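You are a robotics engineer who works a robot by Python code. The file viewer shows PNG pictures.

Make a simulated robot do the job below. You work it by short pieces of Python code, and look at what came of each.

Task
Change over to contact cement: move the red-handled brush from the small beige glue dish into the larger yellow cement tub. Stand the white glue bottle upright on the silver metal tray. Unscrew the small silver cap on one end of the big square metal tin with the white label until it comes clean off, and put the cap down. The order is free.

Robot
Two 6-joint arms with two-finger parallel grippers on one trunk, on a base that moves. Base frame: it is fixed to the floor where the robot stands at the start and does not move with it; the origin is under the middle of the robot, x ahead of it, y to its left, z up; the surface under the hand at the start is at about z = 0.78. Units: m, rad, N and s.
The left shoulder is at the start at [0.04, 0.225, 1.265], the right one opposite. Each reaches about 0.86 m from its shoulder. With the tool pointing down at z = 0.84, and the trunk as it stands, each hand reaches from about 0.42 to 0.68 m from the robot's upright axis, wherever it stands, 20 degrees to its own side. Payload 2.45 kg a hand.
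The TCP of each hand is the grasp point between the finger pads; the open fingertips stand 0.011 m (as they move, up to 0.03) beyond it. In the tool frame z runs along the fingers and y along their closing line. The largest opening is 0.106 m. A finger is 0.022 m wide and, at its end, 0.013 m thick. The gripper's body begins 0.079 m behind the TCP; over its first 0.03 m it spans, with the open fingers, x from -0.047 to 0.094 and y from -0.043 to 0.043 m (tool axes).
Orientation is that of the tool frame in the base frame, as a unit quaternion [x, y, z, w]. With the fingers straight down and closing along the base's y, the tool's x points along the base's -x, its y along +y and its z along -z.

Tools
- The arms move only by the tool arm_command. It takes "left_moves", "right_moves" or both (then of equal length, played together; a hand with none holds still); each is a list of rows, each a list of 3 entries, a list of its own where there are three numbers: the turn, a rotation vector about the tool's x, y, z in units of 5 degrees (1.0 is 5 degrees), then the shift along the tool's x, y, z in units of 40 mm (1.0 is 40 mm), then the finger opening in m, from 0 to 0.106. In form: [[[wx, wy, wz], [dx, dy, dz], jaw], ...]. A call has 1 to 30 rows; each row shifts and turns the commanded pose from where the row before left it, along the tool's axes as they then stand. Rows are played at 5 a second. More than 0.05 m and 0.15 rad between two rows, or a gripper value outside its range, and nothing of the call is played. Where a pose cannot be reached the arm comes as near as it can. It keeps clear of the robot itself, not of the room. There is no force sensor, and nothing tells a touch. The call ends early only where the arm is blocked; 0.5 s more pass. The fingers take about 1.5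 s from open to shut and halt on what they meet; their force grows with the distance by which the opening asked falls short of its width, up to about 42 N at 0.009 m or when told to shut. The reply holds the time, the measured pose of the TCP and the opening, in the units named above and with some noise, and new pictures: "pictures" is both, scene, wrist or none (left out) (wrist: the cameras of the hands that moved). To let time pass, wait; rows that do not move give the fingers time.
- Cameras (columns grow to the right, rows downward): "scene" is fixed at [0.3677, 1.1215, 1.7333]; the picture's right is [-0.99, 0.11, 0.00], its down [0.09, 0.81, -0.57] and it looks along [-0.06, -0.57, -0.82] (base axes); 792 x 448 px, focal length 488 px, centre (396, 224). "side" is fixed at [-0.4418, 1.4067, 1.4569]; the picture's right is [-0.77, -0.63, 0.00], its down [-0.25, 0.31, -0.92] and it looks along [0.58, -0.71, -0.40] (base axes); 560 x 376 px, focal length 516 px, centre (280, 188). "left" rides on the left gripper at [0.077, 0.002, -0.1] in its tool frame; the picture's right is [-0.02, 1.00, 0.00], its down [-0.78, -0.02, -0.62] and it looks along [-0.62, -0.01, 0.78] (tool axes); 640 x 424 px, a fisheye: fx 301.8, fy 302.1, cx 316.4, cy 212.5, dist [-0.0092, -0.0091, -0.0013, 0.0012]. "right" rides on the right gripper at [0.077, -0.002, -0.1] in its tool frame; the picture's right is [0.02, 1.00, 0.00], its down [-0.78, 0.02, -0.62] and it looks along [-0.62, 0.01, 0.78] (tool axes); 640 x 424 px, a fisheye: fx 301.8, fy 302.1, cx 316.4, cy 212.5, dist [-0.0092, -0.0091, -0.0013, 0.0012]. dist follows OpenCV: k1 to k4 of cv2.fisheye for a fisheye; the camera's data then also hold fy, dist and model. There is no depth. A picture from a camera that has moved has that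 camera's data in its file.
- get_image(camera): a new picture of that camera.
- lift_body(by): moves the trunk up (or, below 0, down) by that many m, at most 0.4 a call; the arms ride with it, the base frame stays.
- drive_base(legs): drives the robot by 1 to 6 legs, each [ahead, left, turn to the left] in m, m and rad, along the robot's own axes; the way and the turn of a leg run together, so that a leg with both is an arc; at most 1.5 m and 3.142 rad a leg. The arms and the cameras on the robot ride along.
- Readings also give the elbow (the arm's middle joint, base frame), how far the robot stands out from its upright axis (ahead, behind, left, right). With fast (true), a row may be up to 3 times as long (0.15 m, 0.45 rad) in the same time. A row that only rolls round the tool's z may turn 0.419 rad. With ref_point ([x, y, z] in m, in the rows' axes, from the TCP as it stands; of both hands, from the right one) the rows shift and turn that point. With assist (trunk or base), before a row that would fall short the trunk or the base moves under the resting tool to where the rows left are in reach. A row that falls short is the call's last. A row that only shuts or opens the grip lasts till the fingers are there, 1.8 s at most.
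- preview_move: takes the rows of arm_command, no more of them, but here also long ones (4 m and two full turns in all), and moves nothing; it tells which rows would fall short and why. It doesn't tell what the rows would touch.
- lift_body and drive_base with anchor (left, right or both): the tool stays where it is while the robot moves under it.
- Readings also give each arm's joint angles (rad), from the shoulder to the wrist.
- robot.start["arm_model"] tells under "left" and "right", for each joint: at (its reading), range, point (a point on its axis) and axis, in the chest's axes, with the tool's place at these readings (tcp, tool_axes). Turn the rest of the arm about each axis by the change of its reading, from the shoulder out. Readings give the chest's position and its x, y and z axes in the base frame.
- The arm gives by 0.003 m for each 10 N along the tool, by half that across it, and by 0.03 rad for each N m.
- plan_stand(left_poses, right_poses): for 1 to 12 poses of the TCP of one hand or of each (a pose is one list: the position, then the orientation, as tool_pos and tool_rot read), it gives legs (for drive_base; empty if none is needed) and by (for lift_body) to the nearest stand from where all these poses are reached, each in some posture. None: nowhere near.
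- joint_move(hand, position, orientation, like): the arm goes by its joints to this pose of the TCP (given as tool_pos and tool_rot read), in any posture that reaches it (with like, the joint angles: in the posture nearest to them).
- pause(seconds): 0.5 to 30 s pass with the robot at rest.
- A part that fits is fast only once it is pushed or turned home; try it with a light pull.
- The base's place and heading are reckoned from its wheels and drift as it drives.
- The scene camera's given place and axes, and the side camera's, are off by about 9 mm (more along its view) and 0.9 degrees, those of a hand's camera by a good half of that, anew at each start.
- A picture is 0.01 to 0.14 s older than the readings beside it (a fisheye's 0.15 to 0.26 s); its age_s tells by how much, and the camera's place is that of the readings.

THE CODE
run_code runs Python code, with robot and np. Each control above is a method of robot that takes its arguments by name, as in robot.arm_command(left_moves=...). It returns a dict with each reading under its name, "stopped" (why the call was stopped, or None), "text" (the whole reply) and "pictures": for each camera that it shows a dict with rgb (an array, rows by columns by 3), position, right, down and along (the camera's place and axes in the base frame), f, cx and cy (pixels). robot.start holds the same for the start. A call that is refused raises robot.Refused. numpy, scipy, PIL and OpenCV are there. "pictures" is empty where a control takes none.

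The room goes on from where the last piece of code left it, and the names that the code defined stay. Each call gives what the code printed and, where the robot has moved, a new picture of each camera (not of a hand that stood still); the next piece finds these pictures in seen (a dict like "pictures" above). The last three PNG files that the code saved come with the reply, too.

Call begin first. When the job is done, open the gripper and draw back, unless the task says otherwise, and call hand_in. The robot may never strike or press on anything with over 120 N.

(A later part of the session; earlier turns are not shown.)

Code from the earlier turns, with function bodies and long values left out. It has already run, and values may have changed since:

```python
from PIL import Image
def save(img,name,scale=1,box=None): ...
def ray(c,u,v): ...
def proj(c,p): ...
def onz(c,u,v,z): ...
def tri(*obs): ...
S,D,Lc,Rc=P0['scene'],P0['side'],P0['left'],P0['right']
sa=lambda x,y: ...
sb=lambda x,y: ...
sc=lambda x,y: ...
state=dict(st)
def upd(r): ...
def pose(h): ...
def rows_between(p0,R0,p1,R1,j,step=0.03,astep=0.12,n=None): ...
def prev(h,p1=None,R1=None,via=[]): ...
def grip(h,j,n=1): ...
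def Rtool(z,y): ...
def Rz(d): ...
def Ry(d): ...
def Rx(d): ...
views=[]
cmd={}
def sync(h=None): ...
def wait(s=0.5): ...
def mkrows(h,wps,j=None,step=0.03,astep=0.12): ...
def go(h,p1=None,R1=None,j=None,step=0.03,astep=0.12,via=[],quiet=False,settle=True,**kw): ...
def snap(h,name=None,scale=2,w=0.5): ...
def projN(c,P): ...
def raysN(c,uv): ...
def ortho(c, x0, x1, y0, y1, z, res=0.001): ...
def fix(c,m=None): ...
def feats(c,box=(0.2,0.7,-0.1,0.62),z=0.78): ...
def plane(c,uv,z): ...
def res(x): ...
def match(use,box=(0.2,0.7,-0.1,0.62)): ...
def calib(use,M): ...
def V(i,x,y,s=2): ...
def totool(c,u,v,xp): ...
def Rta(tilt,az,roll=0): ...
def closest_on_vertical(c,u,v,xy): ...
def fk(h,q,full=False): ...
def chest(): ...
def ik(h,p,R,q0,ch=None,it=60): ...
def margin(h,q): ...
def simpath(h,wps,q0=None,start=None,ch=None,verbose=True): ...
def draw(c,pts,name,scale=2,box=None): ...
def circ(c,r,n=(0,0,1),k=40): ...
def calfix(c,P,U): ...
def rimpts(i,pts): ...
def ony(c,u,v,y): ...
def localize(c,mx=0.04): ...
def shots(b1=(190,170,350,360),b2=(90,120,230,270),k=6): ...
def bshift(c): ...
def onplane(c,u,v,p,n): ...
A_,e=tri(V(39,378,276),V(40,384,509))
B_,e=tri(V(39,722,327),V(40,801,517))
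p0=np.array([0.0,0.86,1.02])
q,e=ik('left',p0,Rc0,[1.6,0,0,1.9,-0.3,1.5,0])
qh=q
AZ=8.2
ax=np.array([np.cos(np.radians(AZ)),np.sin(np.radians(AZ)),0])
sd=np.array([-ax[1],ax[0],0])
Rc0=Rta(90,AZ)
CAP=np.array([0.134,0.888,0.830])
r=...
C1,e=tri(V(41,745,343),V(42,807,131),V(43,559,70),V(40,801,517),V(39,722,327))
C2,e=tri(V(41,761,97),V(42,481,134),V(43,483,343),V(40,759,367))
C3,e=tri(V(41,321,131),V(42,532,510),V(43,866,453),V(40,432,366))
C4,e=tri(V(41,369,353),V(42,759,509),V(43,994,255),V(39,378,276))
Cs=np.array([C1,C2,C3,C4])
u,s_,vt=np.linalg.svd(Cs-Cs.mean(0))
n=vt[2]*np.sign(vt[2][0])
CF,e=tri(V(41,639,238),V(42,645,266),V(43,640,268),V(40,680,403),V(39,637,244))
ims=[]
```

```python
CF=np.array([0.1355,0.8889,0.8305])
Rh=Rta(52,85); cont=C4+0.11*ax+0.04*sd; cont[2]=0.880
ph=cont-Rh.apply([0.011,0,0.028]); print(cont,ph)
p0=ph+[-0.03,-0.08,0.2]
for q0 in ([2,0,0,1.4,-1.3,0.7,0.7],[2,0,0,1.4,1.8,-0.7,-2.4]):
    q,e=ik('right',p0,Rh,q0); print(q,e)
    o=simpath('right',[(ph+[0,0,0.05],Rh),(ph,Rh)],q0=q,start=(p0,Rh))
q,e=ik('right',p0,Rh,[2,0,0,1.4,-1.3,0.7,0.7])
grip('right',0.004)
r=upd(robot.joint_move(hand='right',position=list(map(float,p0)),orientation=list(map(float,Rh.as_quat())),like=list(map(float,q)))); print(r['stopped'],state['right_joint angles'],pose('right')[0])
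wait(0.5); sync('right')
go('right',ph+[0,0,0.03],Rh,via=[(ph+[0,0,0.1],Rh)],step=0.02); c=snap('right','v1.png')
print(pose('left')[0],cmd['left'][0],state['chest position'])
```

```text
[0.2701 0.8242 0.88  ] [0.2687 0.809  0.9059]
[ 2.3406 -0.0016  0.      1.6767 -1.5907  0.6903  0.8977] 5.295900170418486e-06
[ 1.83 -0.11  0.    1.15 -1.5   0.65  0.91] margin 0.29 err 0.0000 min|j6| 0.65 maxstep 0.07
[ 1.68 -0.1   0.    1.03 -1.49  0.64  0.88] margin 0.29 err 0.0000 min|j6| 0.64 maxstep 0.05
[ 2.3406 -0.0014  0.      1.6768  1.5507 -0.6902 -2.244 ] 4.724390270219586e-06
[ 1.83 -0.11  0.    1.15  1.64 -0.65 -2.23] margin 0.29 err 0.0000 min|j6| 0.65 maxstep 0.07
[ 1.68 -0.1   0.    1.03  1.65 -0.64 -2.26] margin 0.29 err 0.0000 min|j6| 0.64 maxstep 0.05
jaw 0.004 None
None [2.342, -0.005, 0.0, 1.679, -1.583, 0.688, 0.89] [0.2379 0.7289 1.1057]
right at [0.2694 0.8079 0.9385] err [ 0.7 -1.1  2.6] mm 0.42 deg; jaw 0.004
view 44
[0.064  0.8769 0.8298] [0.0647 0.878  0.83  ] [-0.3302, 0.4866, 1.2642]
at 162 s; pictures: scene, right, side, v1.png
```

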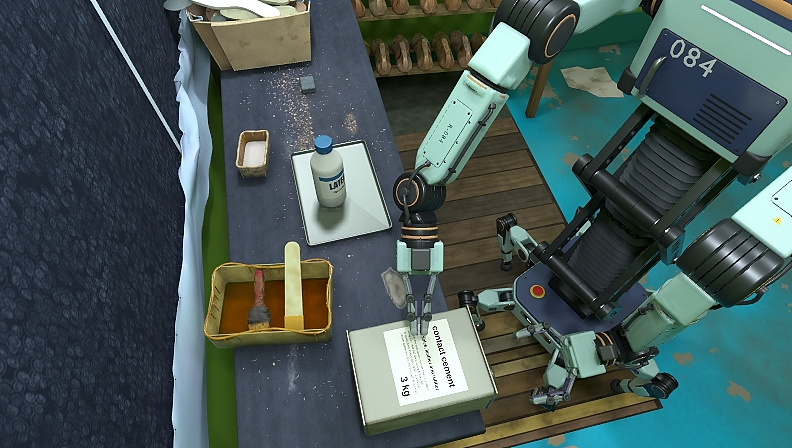

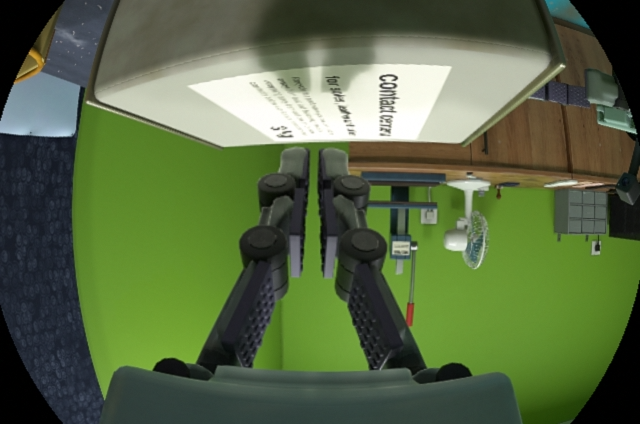

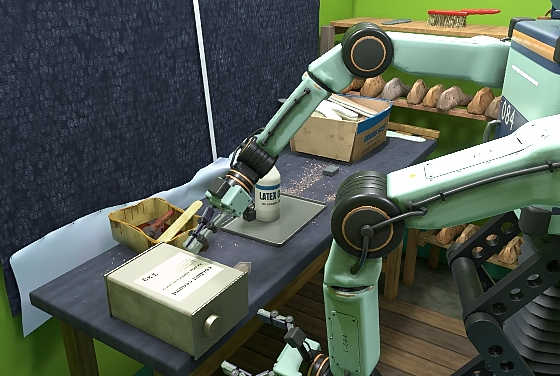

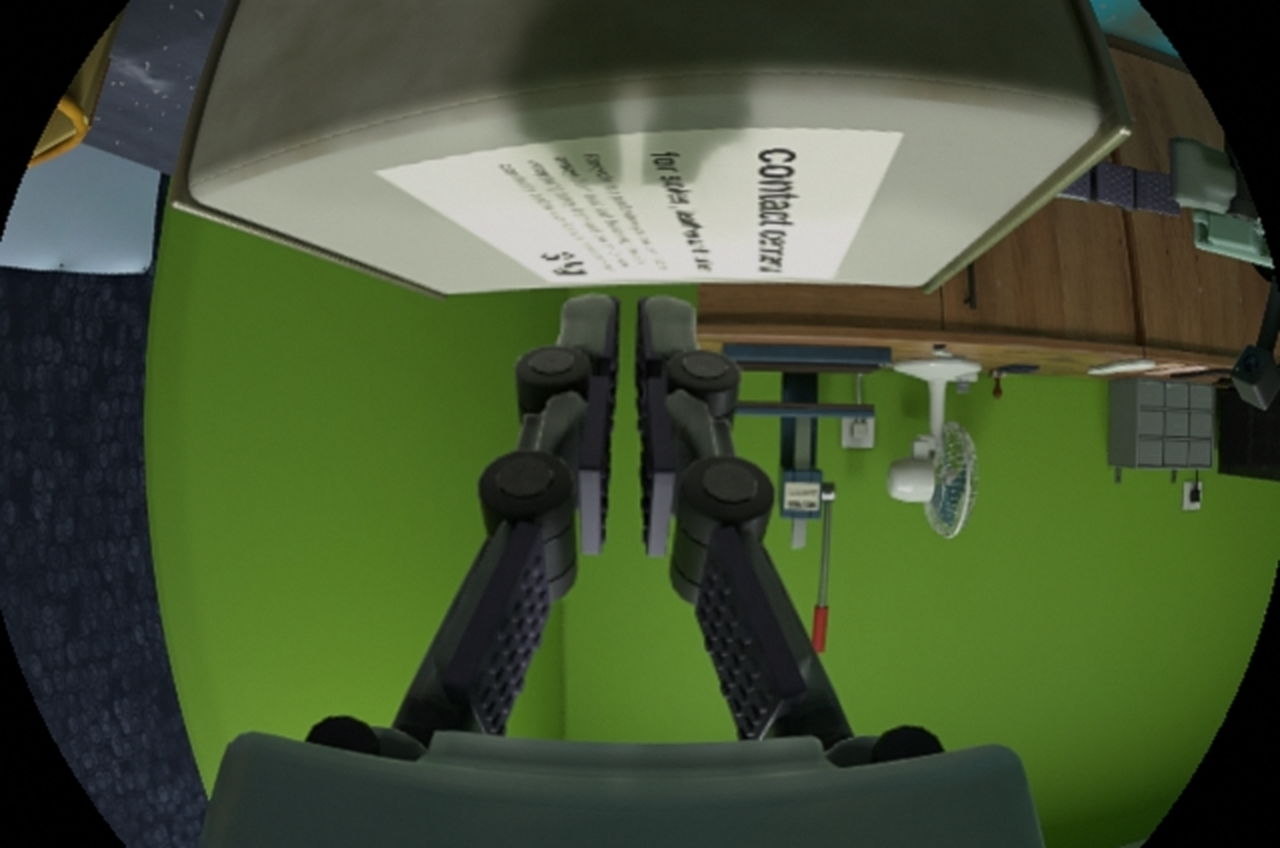

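```python
for dz in (0.010,0.005,0.002,0.0,-0.002,-0.004,-0.006,-0.008):
    go('right',ph+[0,0,dz],Rh,step=0.01,quiet=True); wait(0.5)
    er=(pose('right')[0]-cmd['right'][0])*1000; rr=(pose('right')[1]*Rh.inv()).as_rotvec(degrees=True)
    print(dz,pose('right')[0],np.round(er,1),np.round(rr,2))
    if er[2]>5.0: break
c=snap('right','v1.png')
```

```text
0.01 [0.2675 0.807  0.9189] [-1.2 -2.   3. ] [-0.02  0.32  0.1 ]
0.005 [0.2671 0.8095 0.9116] [-1.6  0.5  0.7] [-0.02  0.32  0.1 ]
0.002 [0.268  0.8087 0.9106] [-0.7 -0.3  2.7] [-0.02  0.32  0.1 ]
0.0 [0.2675 0.8075 0.9082] [-1.2 -1.5  2.3] [ 0.16  0.2  -0.04]
-0.002 [0.2698 0.8089 0.9088] [ 1.1 -0.1  4.9] [0.44 0.04 0.07]
-0.004 [0.2707 0.809  0.9079] [2. 0. 6.] [ 0.58 -0.11 -0.  ]
view 45
at 170 s; pictures: scene, right, side, v1.png
```

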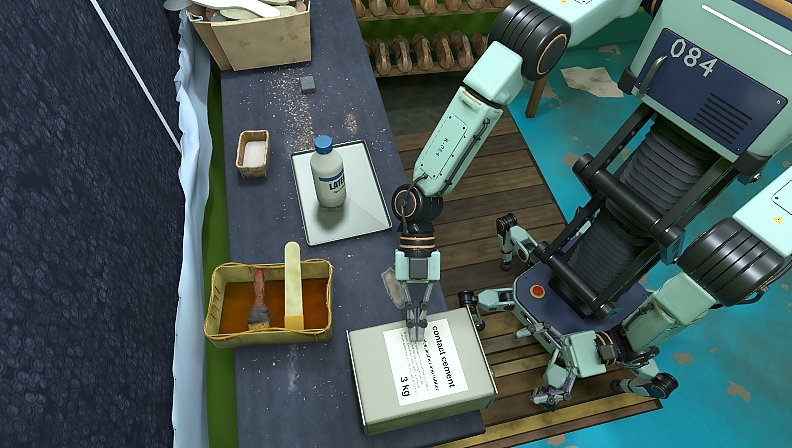

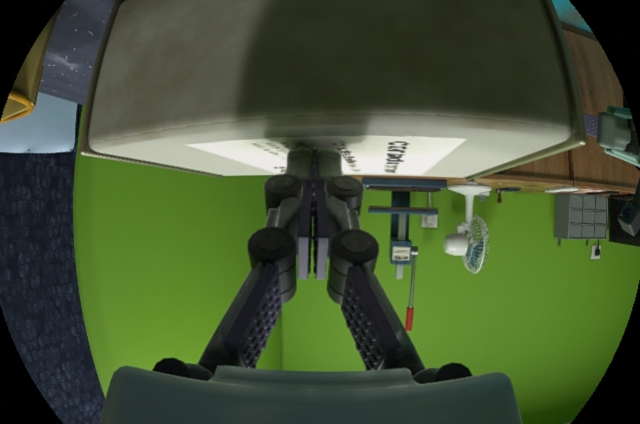

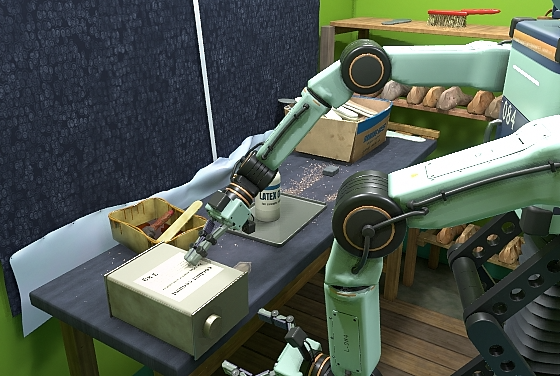

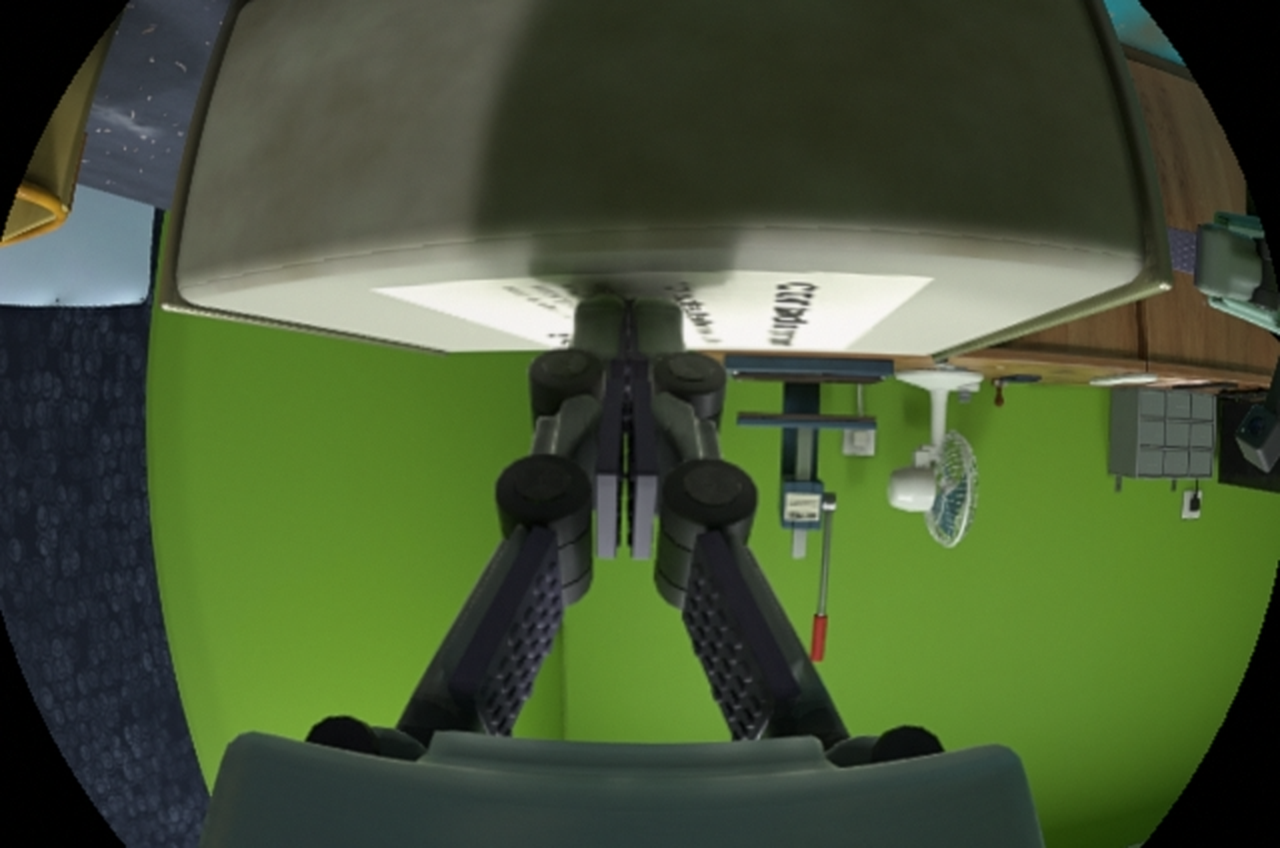

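```python
print(state['right_gripper_width'],state['chest position'])
G0=CF-0.0155*ax
go('left',G0-0.025*ax,Rc0*Rz(160),j=0.062,step=0.01); c=snap('left')
def capdraw(c,name,cf=None):
    cf=CF if cf is None else cf
    draw(c,np.r_[circ(cf,0.021,ax,24),circ(cf+0.0145*ax,0.021,ax,24)],name,4,(200,70,440,290))
capdraw(c,'v1.png')
def toolerr():
    p,R=pose('left'); return np.round(R.inv().apply(CF-p)*1000,1)
print('cap face in tool',toolerr())
go('left',G0,None,step=0.006); c=snap('left'); capdraw(c,'v2.png'); print('cap face in tool',toolerr())
```

```text
0.0 [-0.3318, 0.4851, 1.2647]
left at [0.0952 0.8816 0.8294] err [-0.2 -1.5 -1.1] mm 0.54 deg; jaw 0.0626
view 46
cap face in tool [ 1.4 -1.1 41.1]
left at [0.1188 0.8854 0.8317] err [-1.4 -1.3  1.2] mm 0.54 deg; jaw 0.0626
view 47
cap face in tool [-0.9 -1.6 17. ]
at 175 s; pictures: scene, left, side, v1.png, v2.png
```

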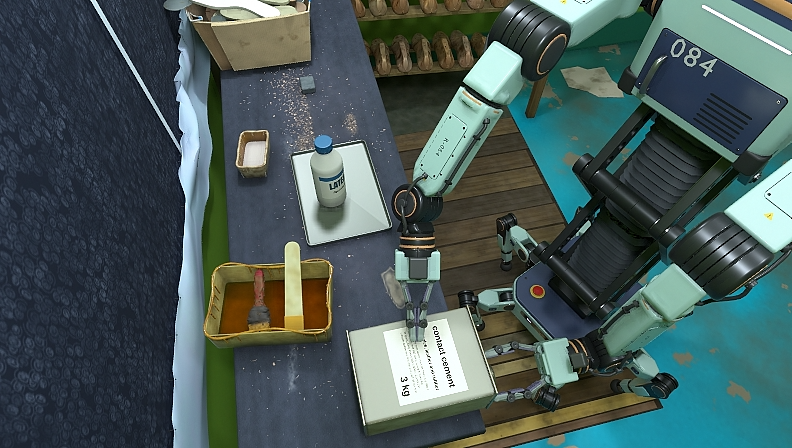

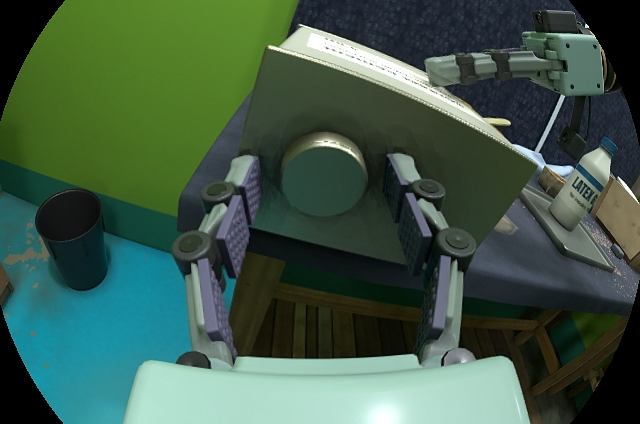

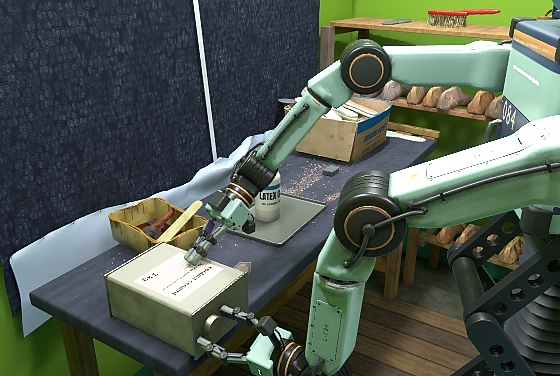

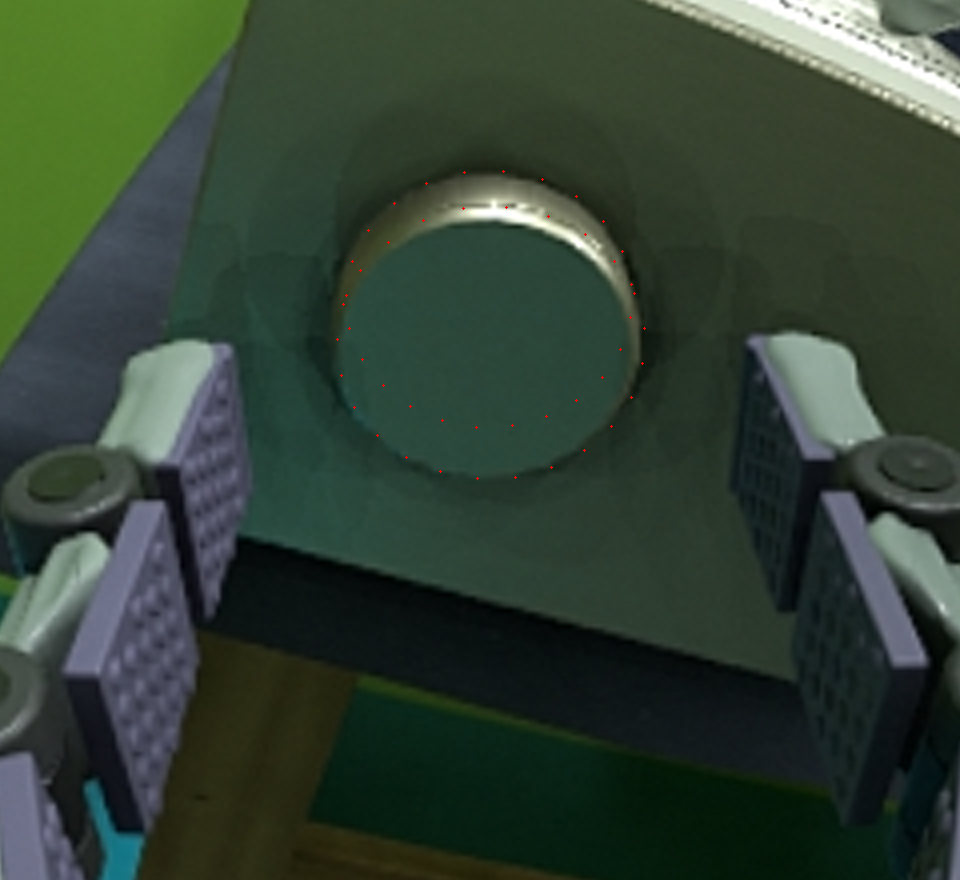

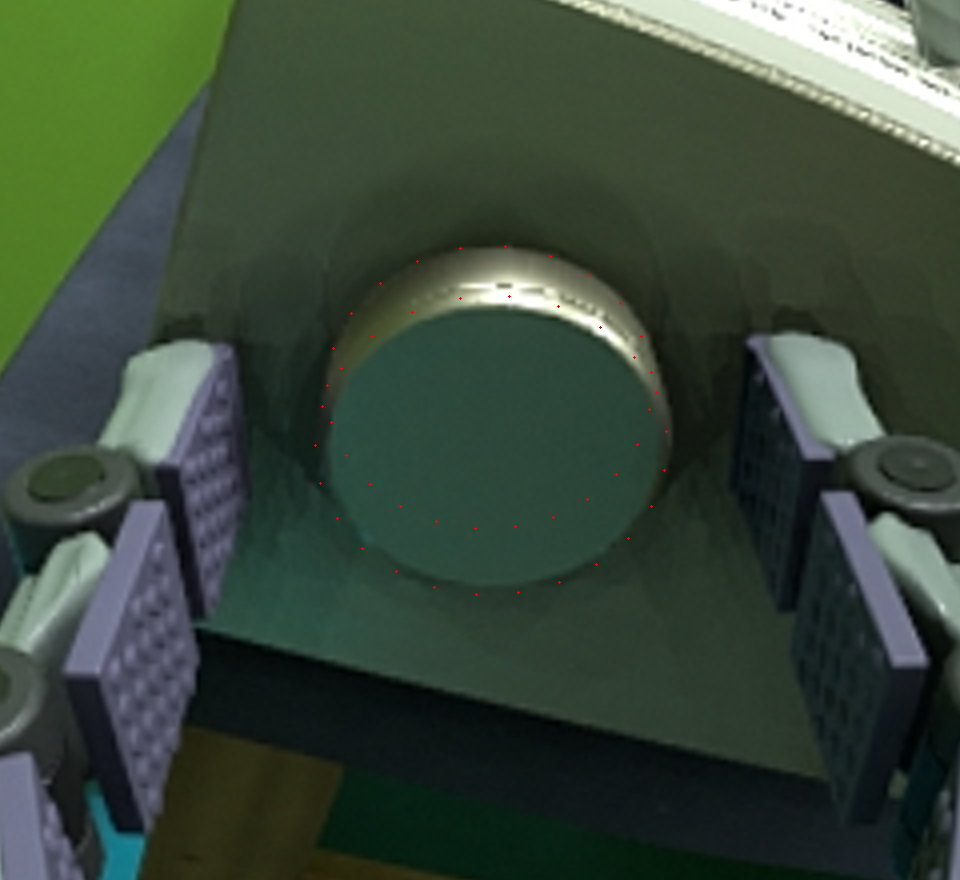

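```python
go('left',G0+0.0015*ax,None); grip('left',0.048); grip('left',0.0); c=snap('left'); capdraw(c,'v1.png'); print('cap face in tool',toolerr())
roll=160
def rollinfo():
    p,R=pose('left'); e=(cmd['left'][1].inv()*R).as_rotvec(degrees=True); d=p-cmd['left'][0]
    print('roll',roll,'rot err',np.round(e,2),'pos err ax,sd,z',np.round([d@ax*1000,d@sd*1000,d[2]*1000],1),'jaw',state['left_gripper_width'],'j7',state['left_joint angles'][6],'R z',state['right_tool_pos'])
rollinfo()
for k in range(4):
    roll-=10; go('left',None,Rc0*Rz(roll),astep=0.06,quiet=True); rollinfo()
c=snap('left'); capdraw(c,'v2.png')
s1=robot.get_image(camera='scene')['pictures']['scene']
save(np.hstack([S['rgb'][280:448,330:540],s1['rgb'][280:448,330:540]]),'s.png',4)
```

```text
left at [0.1212 0.8877 0.8315] err [-0.4  0.8  1. ] mm 0.54 deg; jaw 0.0626
jaw 0.0484 None
jaw 0.0422 None
view 48
cap face in tool [ 0.3 -0.6 17.3]
roll 160 rot err [-0.36 -0.11 -0.01] pos err ax,sd,z [-3.3 -0.5 -0.1] jaw 0.0422 j7 -2.786 R z [0.2707, 0.809, 0.9079]
roll 150 rot err [-0.32 -0.3   0.69] pos err ax,sd,z [-3.4 -0.5  0. ] jaw 0.0422 j7 -2.623 R z [0.2707, 0.809, 0.9079]
roll 140 rot err [-0.48 -0.37  0.41] pos err ax,sd,z [-3.5 -0.6  0. ] jaw 0.0422 j7 -2.442 R z [0.2707, 0.8091, 0.9079]
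roll 130 rot err [-0.14 -0.21  0.11] pos err ax,sd,z [-3.6 -0.6  0. ] jaw 0.0422 j7 -2.264 R z [0.2707, 0.809, 0.9079]
roll 120 rot err [-0.35 -0.15  0.2 ] pos err ax,sd,z [-3.7 -0.7  0. ] jaw 0.0422 j7 -2.091 R z [0.2707, 0.8091, 0.9079]
view 49
at 182 s; pictures: scene, left, side, v1.png, v2.png, s.png
```

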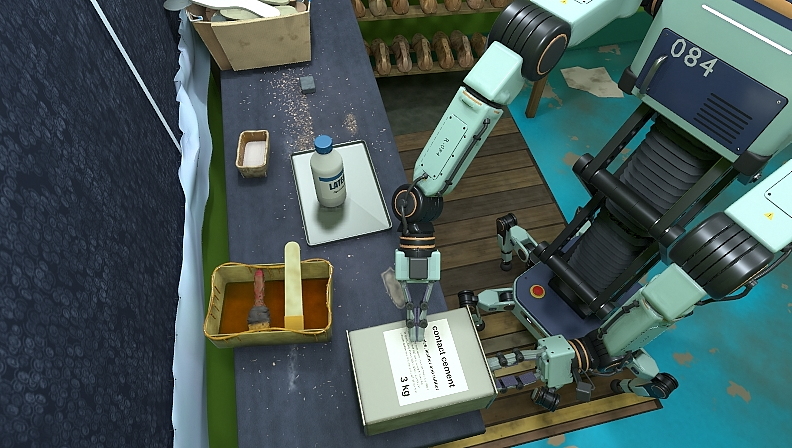

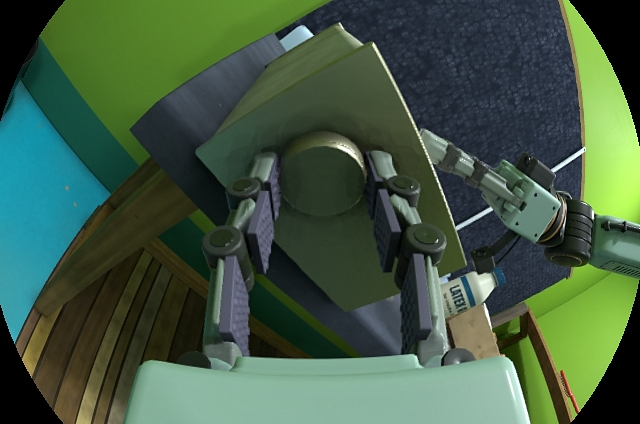

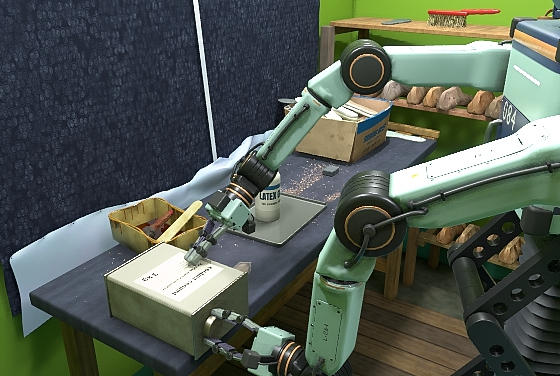

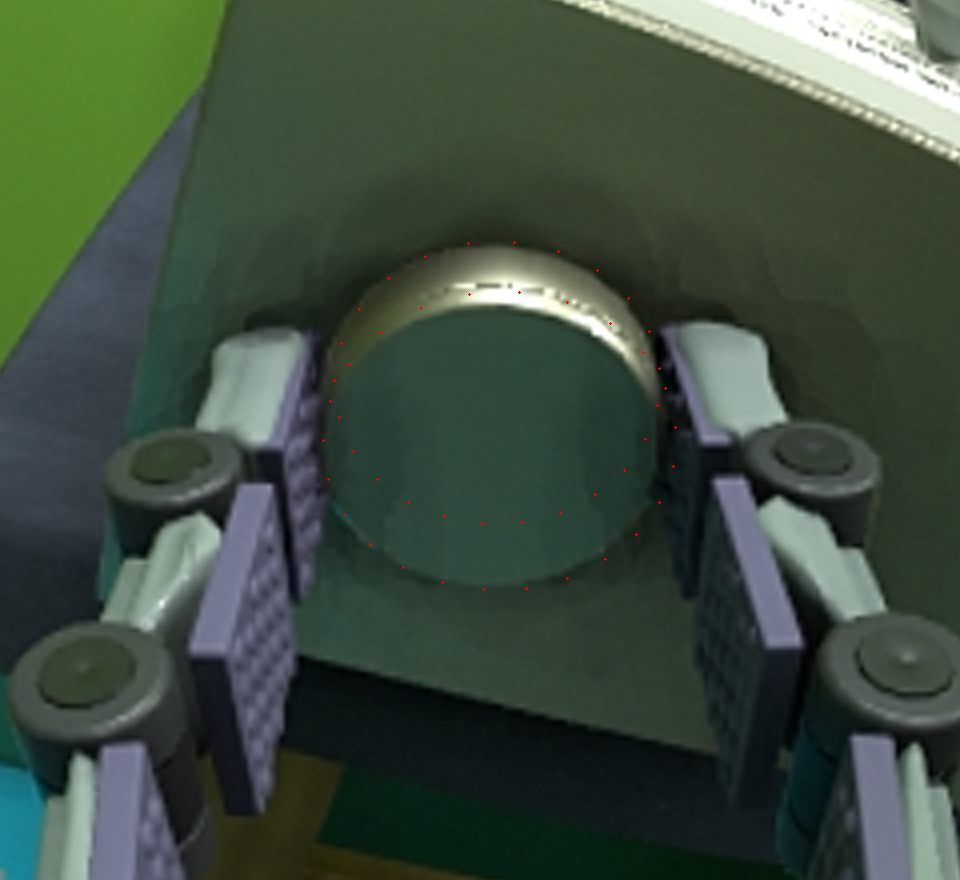

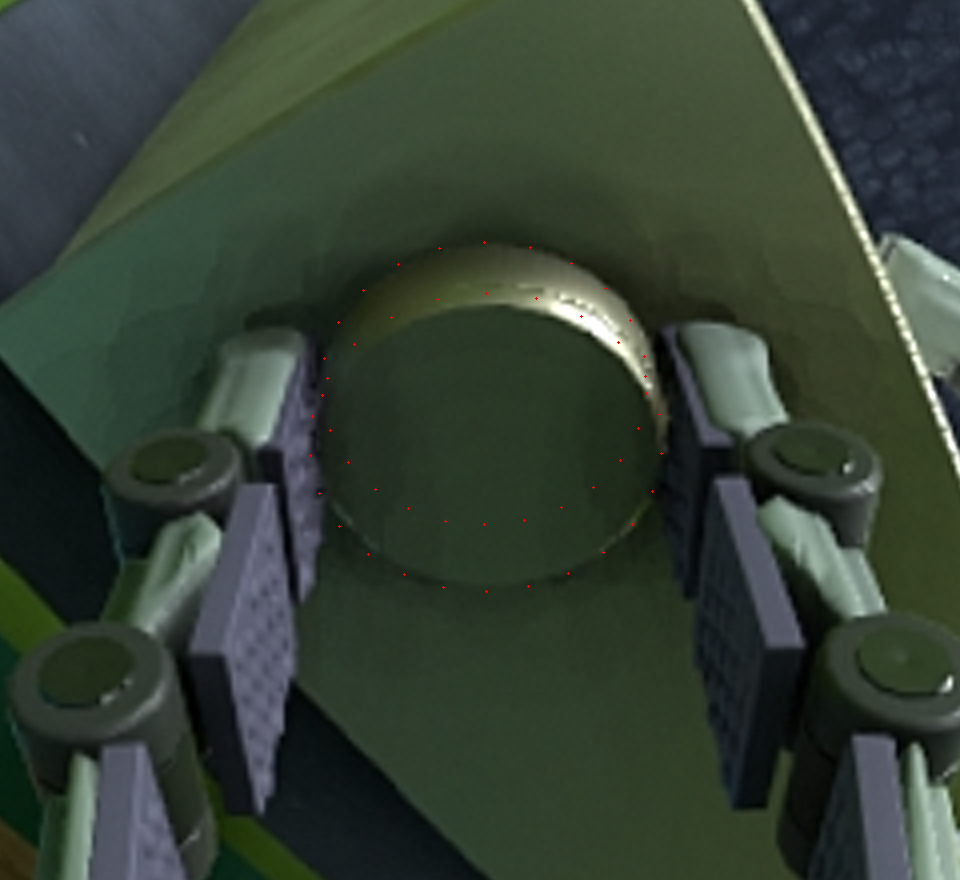

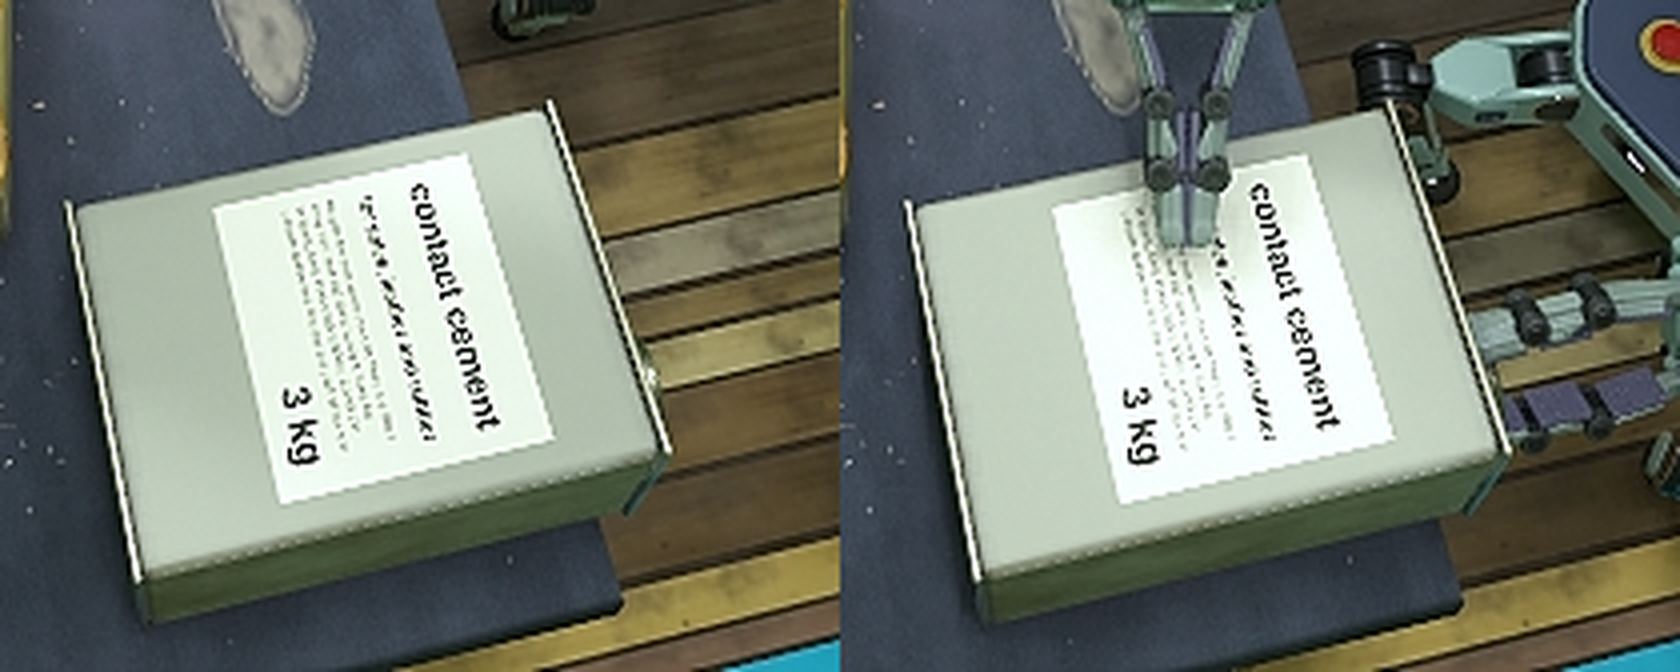

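```python
def axpos(): return round(float((pose('left')[0]-G0)@ax*1000),1)
go('left',cmd['left'][0]-0.003*ax,None,quiet=True); rollinfo(); print(axpos())
for k in range(7):
    roll-=40; go('left',cmd['left'][0]-0.0038*40/360*ax,Rc0*Rz(roll),astep=0.12,quiet=True); rollinfo(); print('   axial',axpos())
c=snap('left'); capdraw(c,'v2.png')
s2=robot.get_image(camera='side')['pictures']['side']; save(s2['rgb'],'s2.png',8,(170,280,290,376))
```

```text
roll 120 rot err [-0.3  -0.22  0.03] pos err ax,sd,z [-0.7 -0.7  0. ] jaw 0.0422 j7 -2.089 R z [0.2708, 0.8091, 0.9079]
-2.2
roll 80 rot err [-0.11 -0.55  0.15] pos err ax,sd,z [ 0.1  0.8 -0.2] jaw 0.0422 j7 -1.391 R z [0.2708, 0.8091, 0.9079]
   axial -1.9
roll 40 rot err [ 0.13 -0.6  -0.15] pos err ax,sd,z [-0.   0.9 -0.1] jaw 0.0422 j7 -0.688 R z [0.2708, 0.8091, 0.9079]
   axial -2.4
roll 0 rot err [ 0.5  -0.06 -0.25] pos err ax,sd,z [ 0.1 -2.3 -0.2] jaw 0.0422 j7 0.009 R z [0.2708, 0.8091, 0.9078]
   axial -2.6
roll -40 rot err [ 0.43  0.47 -0.13] pos err ax,sd,z [ 0.1 -2.1 -0.2] jaw 0.0422 j7 0.703 R z [0.2708, 0.8091, 0.9079]
   axial -3.1
roll -80 rot err [ 0.42  0.57 -0.02] pos err ax,sd,z [-1.2 -0.6  0.6] jaw 0.0422 j7 1.401 R z [0.2708, 0.8091, 0.9079]
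   axial -4.8
roll -120 rot err [-0.14  0.5  -0.05] pos err ax,sd,z [-1.9  0.7  0. ] jaw 0.0422 j7 2.1 R z [0.2708, 0.8091, 0.9079]
   axial -5.9
roll -160 rot err [-0.27  0.16 -0.25] pos err ax,sd,z [-4.  -0.9  0.2] jaw 0.0422 j7 2.798 R z [0.2708, 0.8091, 0.9079]
   axial -8.5
view 50
at 195 s; pictures: scene, left, side, v2.png, s2.png
```

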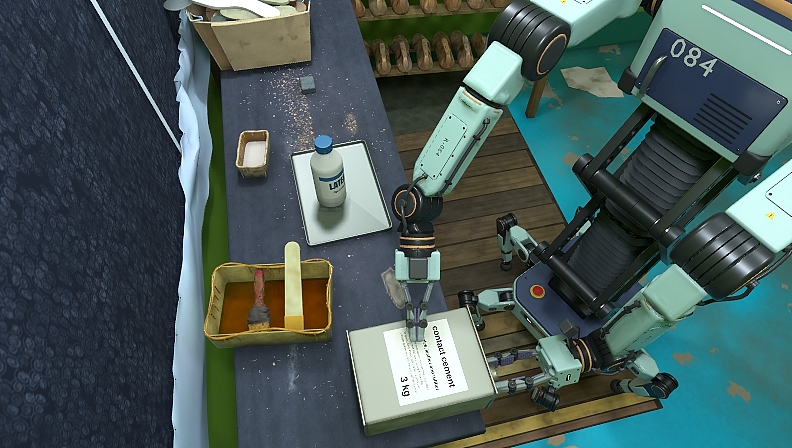

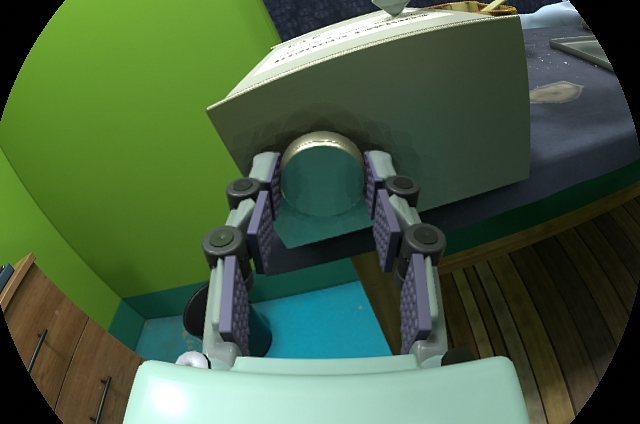

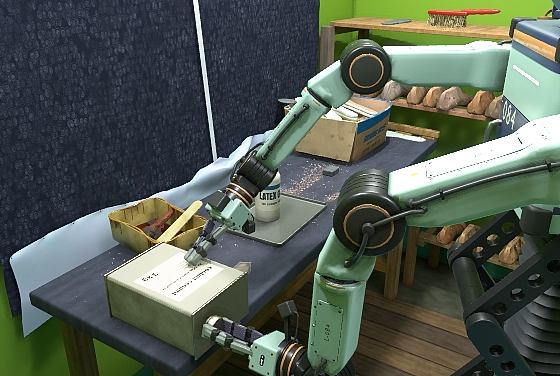

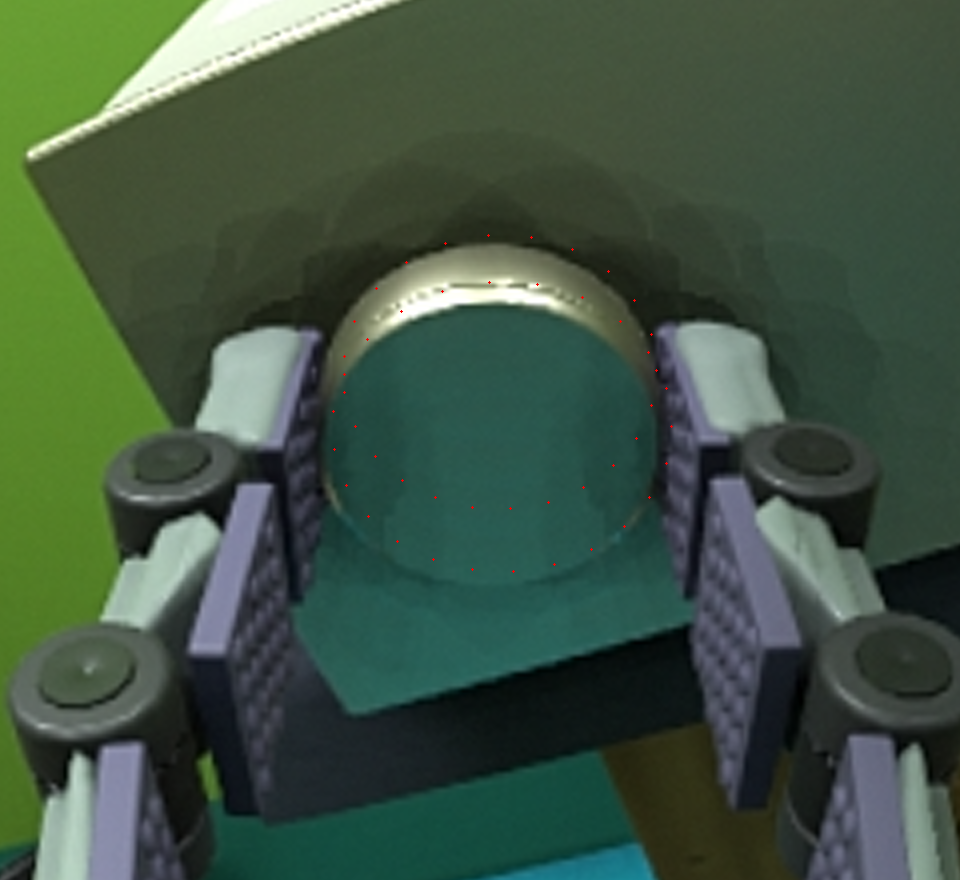

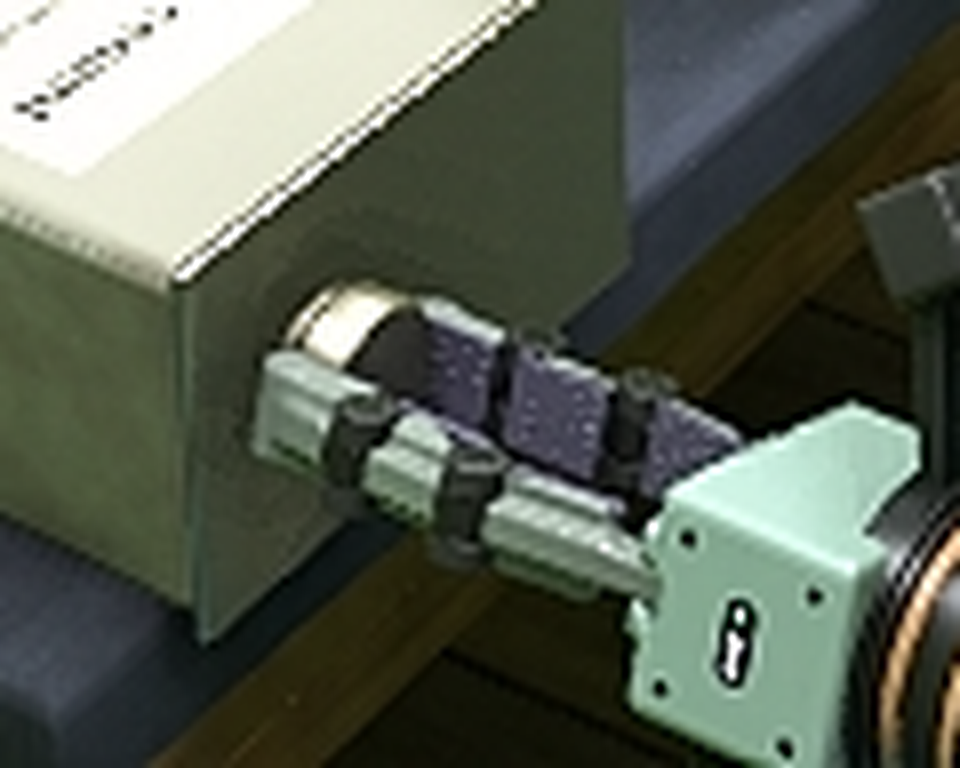

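```python
for k in range(5):
    go('left',cmd['left'][0]-0.002*ax,None,quiet=True); wait(0.5); rollinfo(); print('   axial',axpos(),'cmd',round((cmd['left'][0]-G0)@ax*1000,1))
    if (pose('left')[0]-cmd['left'][0])@ax>0.003: break
c=snap('left'); capdraw(c,'v2.png')
s2=robot.get_image(camera='side')['pictures']['side']; save(s2['rgb'],'s2.png',8,(170,280,290,376))
s1=robot.get_image(camera='scene')['pictures']['scene']
save(np.hstack([S['rgb'][280:448,330:540],s1['rgb'][280:448,330:540]]),'s.png',4)
```

```text
roll -160 rot err [-0.27  0.16 -0.25] pos err ax,sd,z [-1.9  0.3  1.1] jaw 0.0422 j7 2.796 R z [0.2708, 0.8091, 0.9079]
   axial -8.4 cmd -6.5
roll -160 rot err [-0.27  0.16 -0.25] pos err ax,sd,z [-2.2  0.7  0.2] jaw 0.0422 j7 2.796 R z [0.2708, 0.8091, 0.9079]
   axial -10.7 cmd -8.5
roll -160 rot err [-0.27  0.16 -0.25] pos err ax,sd,z [-3.1  0.5  1.7] jaw 0.0422 j7 2.794 R z [0.2708, 0.8091, 0.9079]
   axial -13.5 cmd -10.5
roll -160 rot err [-0.36  0.1  -0.15] pos err ax,sd,z [-2.3 -0.7 -0.5] jaw 0.0422 j7 2.791 R z [0.2708, 0.8091, 0.9079]
   axial -14.7 cmd -12.5
roll -160 rot err [-0.27  0.16 -0.25] pos err ax,sd,z [-2.9 -0.2  0.9] jaw 0.0422 j7 2.789 R z [0.2708, 0.8091, 0.9079]
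   axial -17.4 cmd -14.5
view 51
at 201 s; pictures: scene, left, side, v2.png, s2.png, s.png
```

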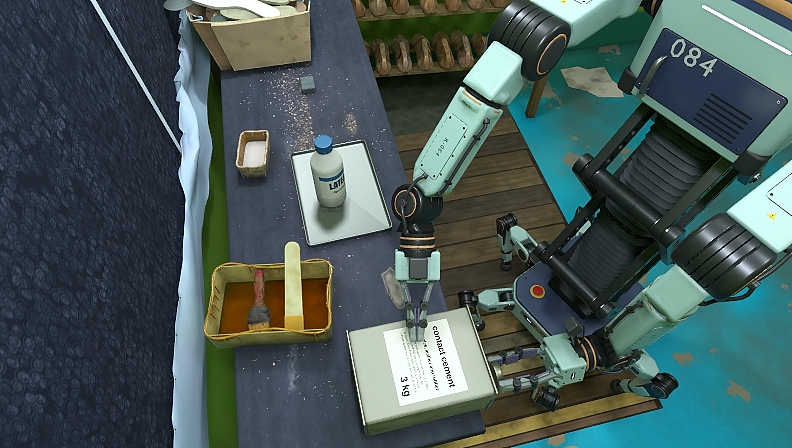

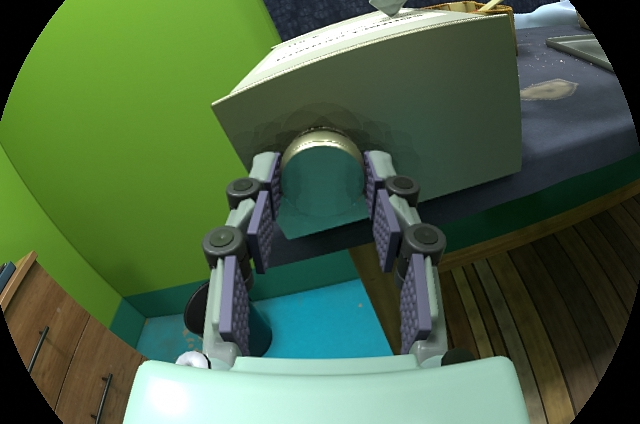

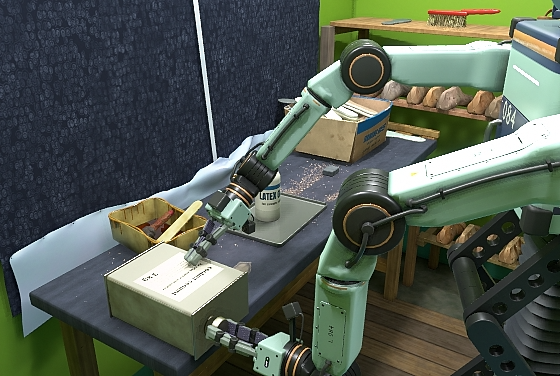

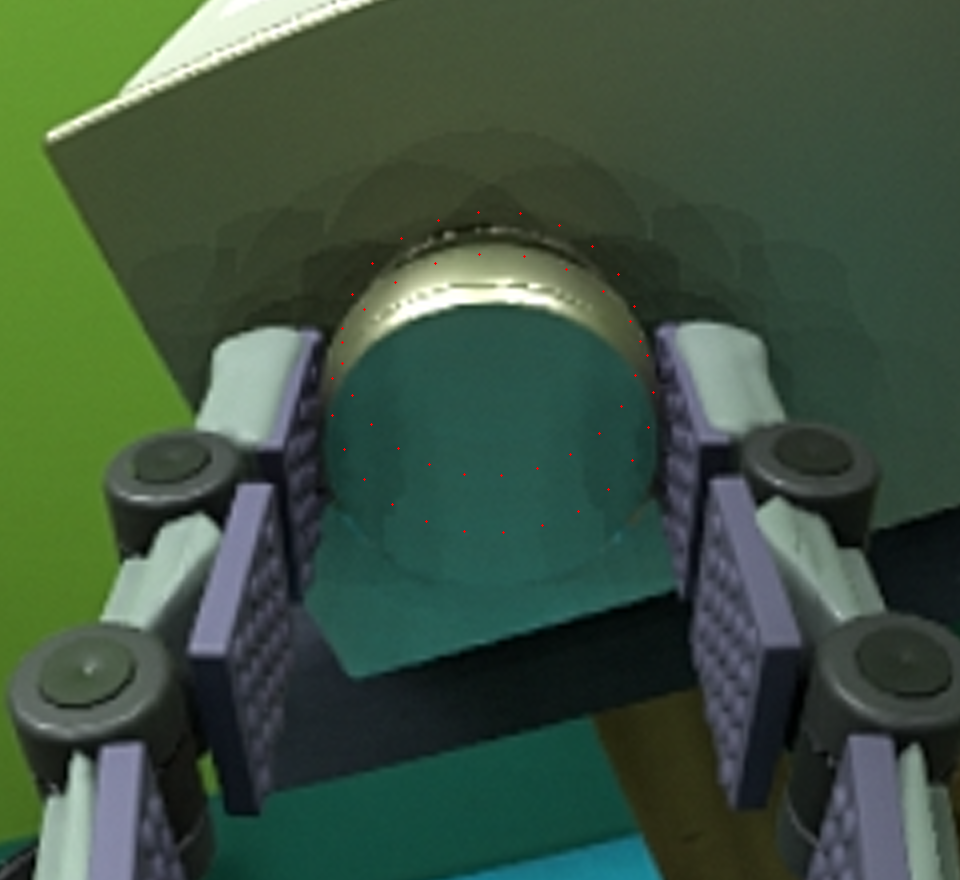

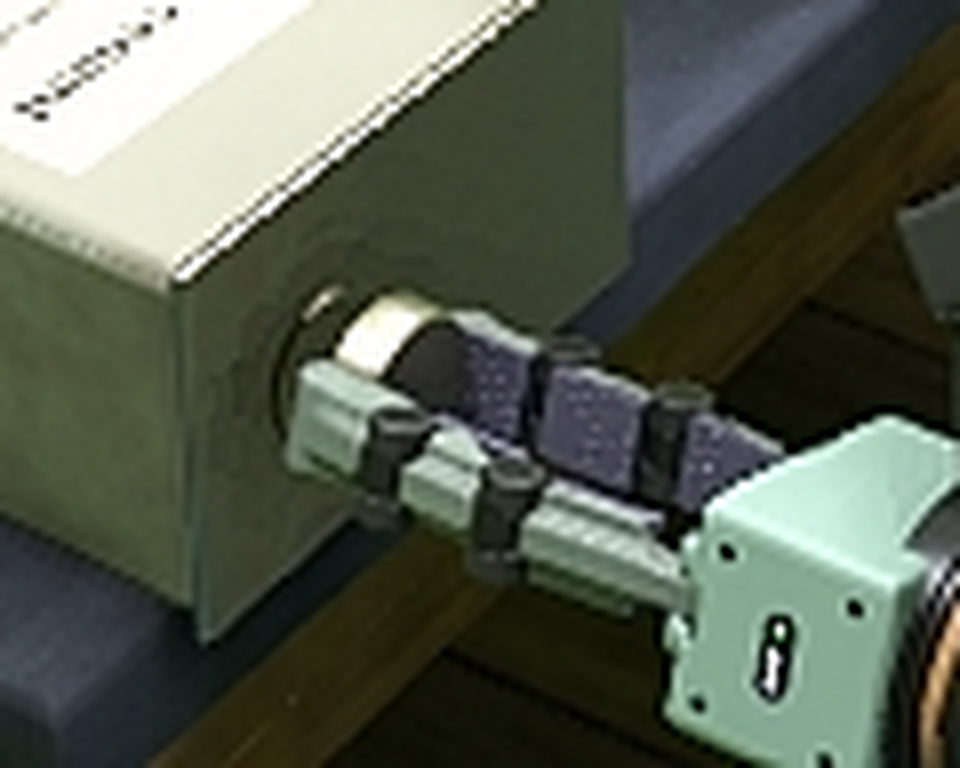

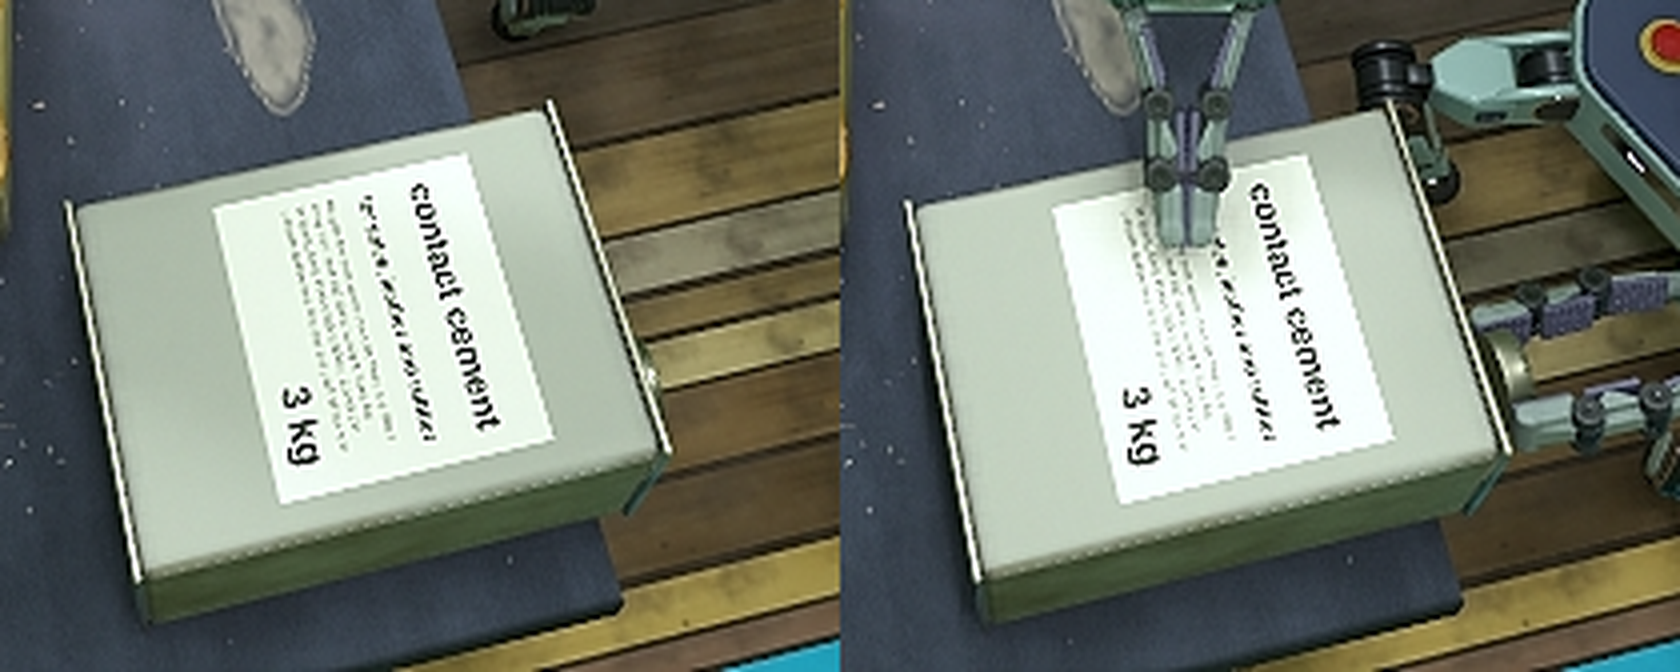

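```python
go('left',cmd['left'][0]-0.02*ax,None,step=0.01); wait(1.0); c=snap('left'); save(c['rgb'],'v1.png',4,(200,50,440,290))
s2=robot.get_image(camera='side')['pictures']['side']; save(s2['rgb'],'s2.png',8,(170,280,290,376))
```

```text
left at [0.084  0.8803 0.8309] err [-2.1 -1.5  0.4] mm 0.4 deg; jaw 0.0422
view 52
at 204 s; pictures: scene, left, side, v1.png, s2.png
```

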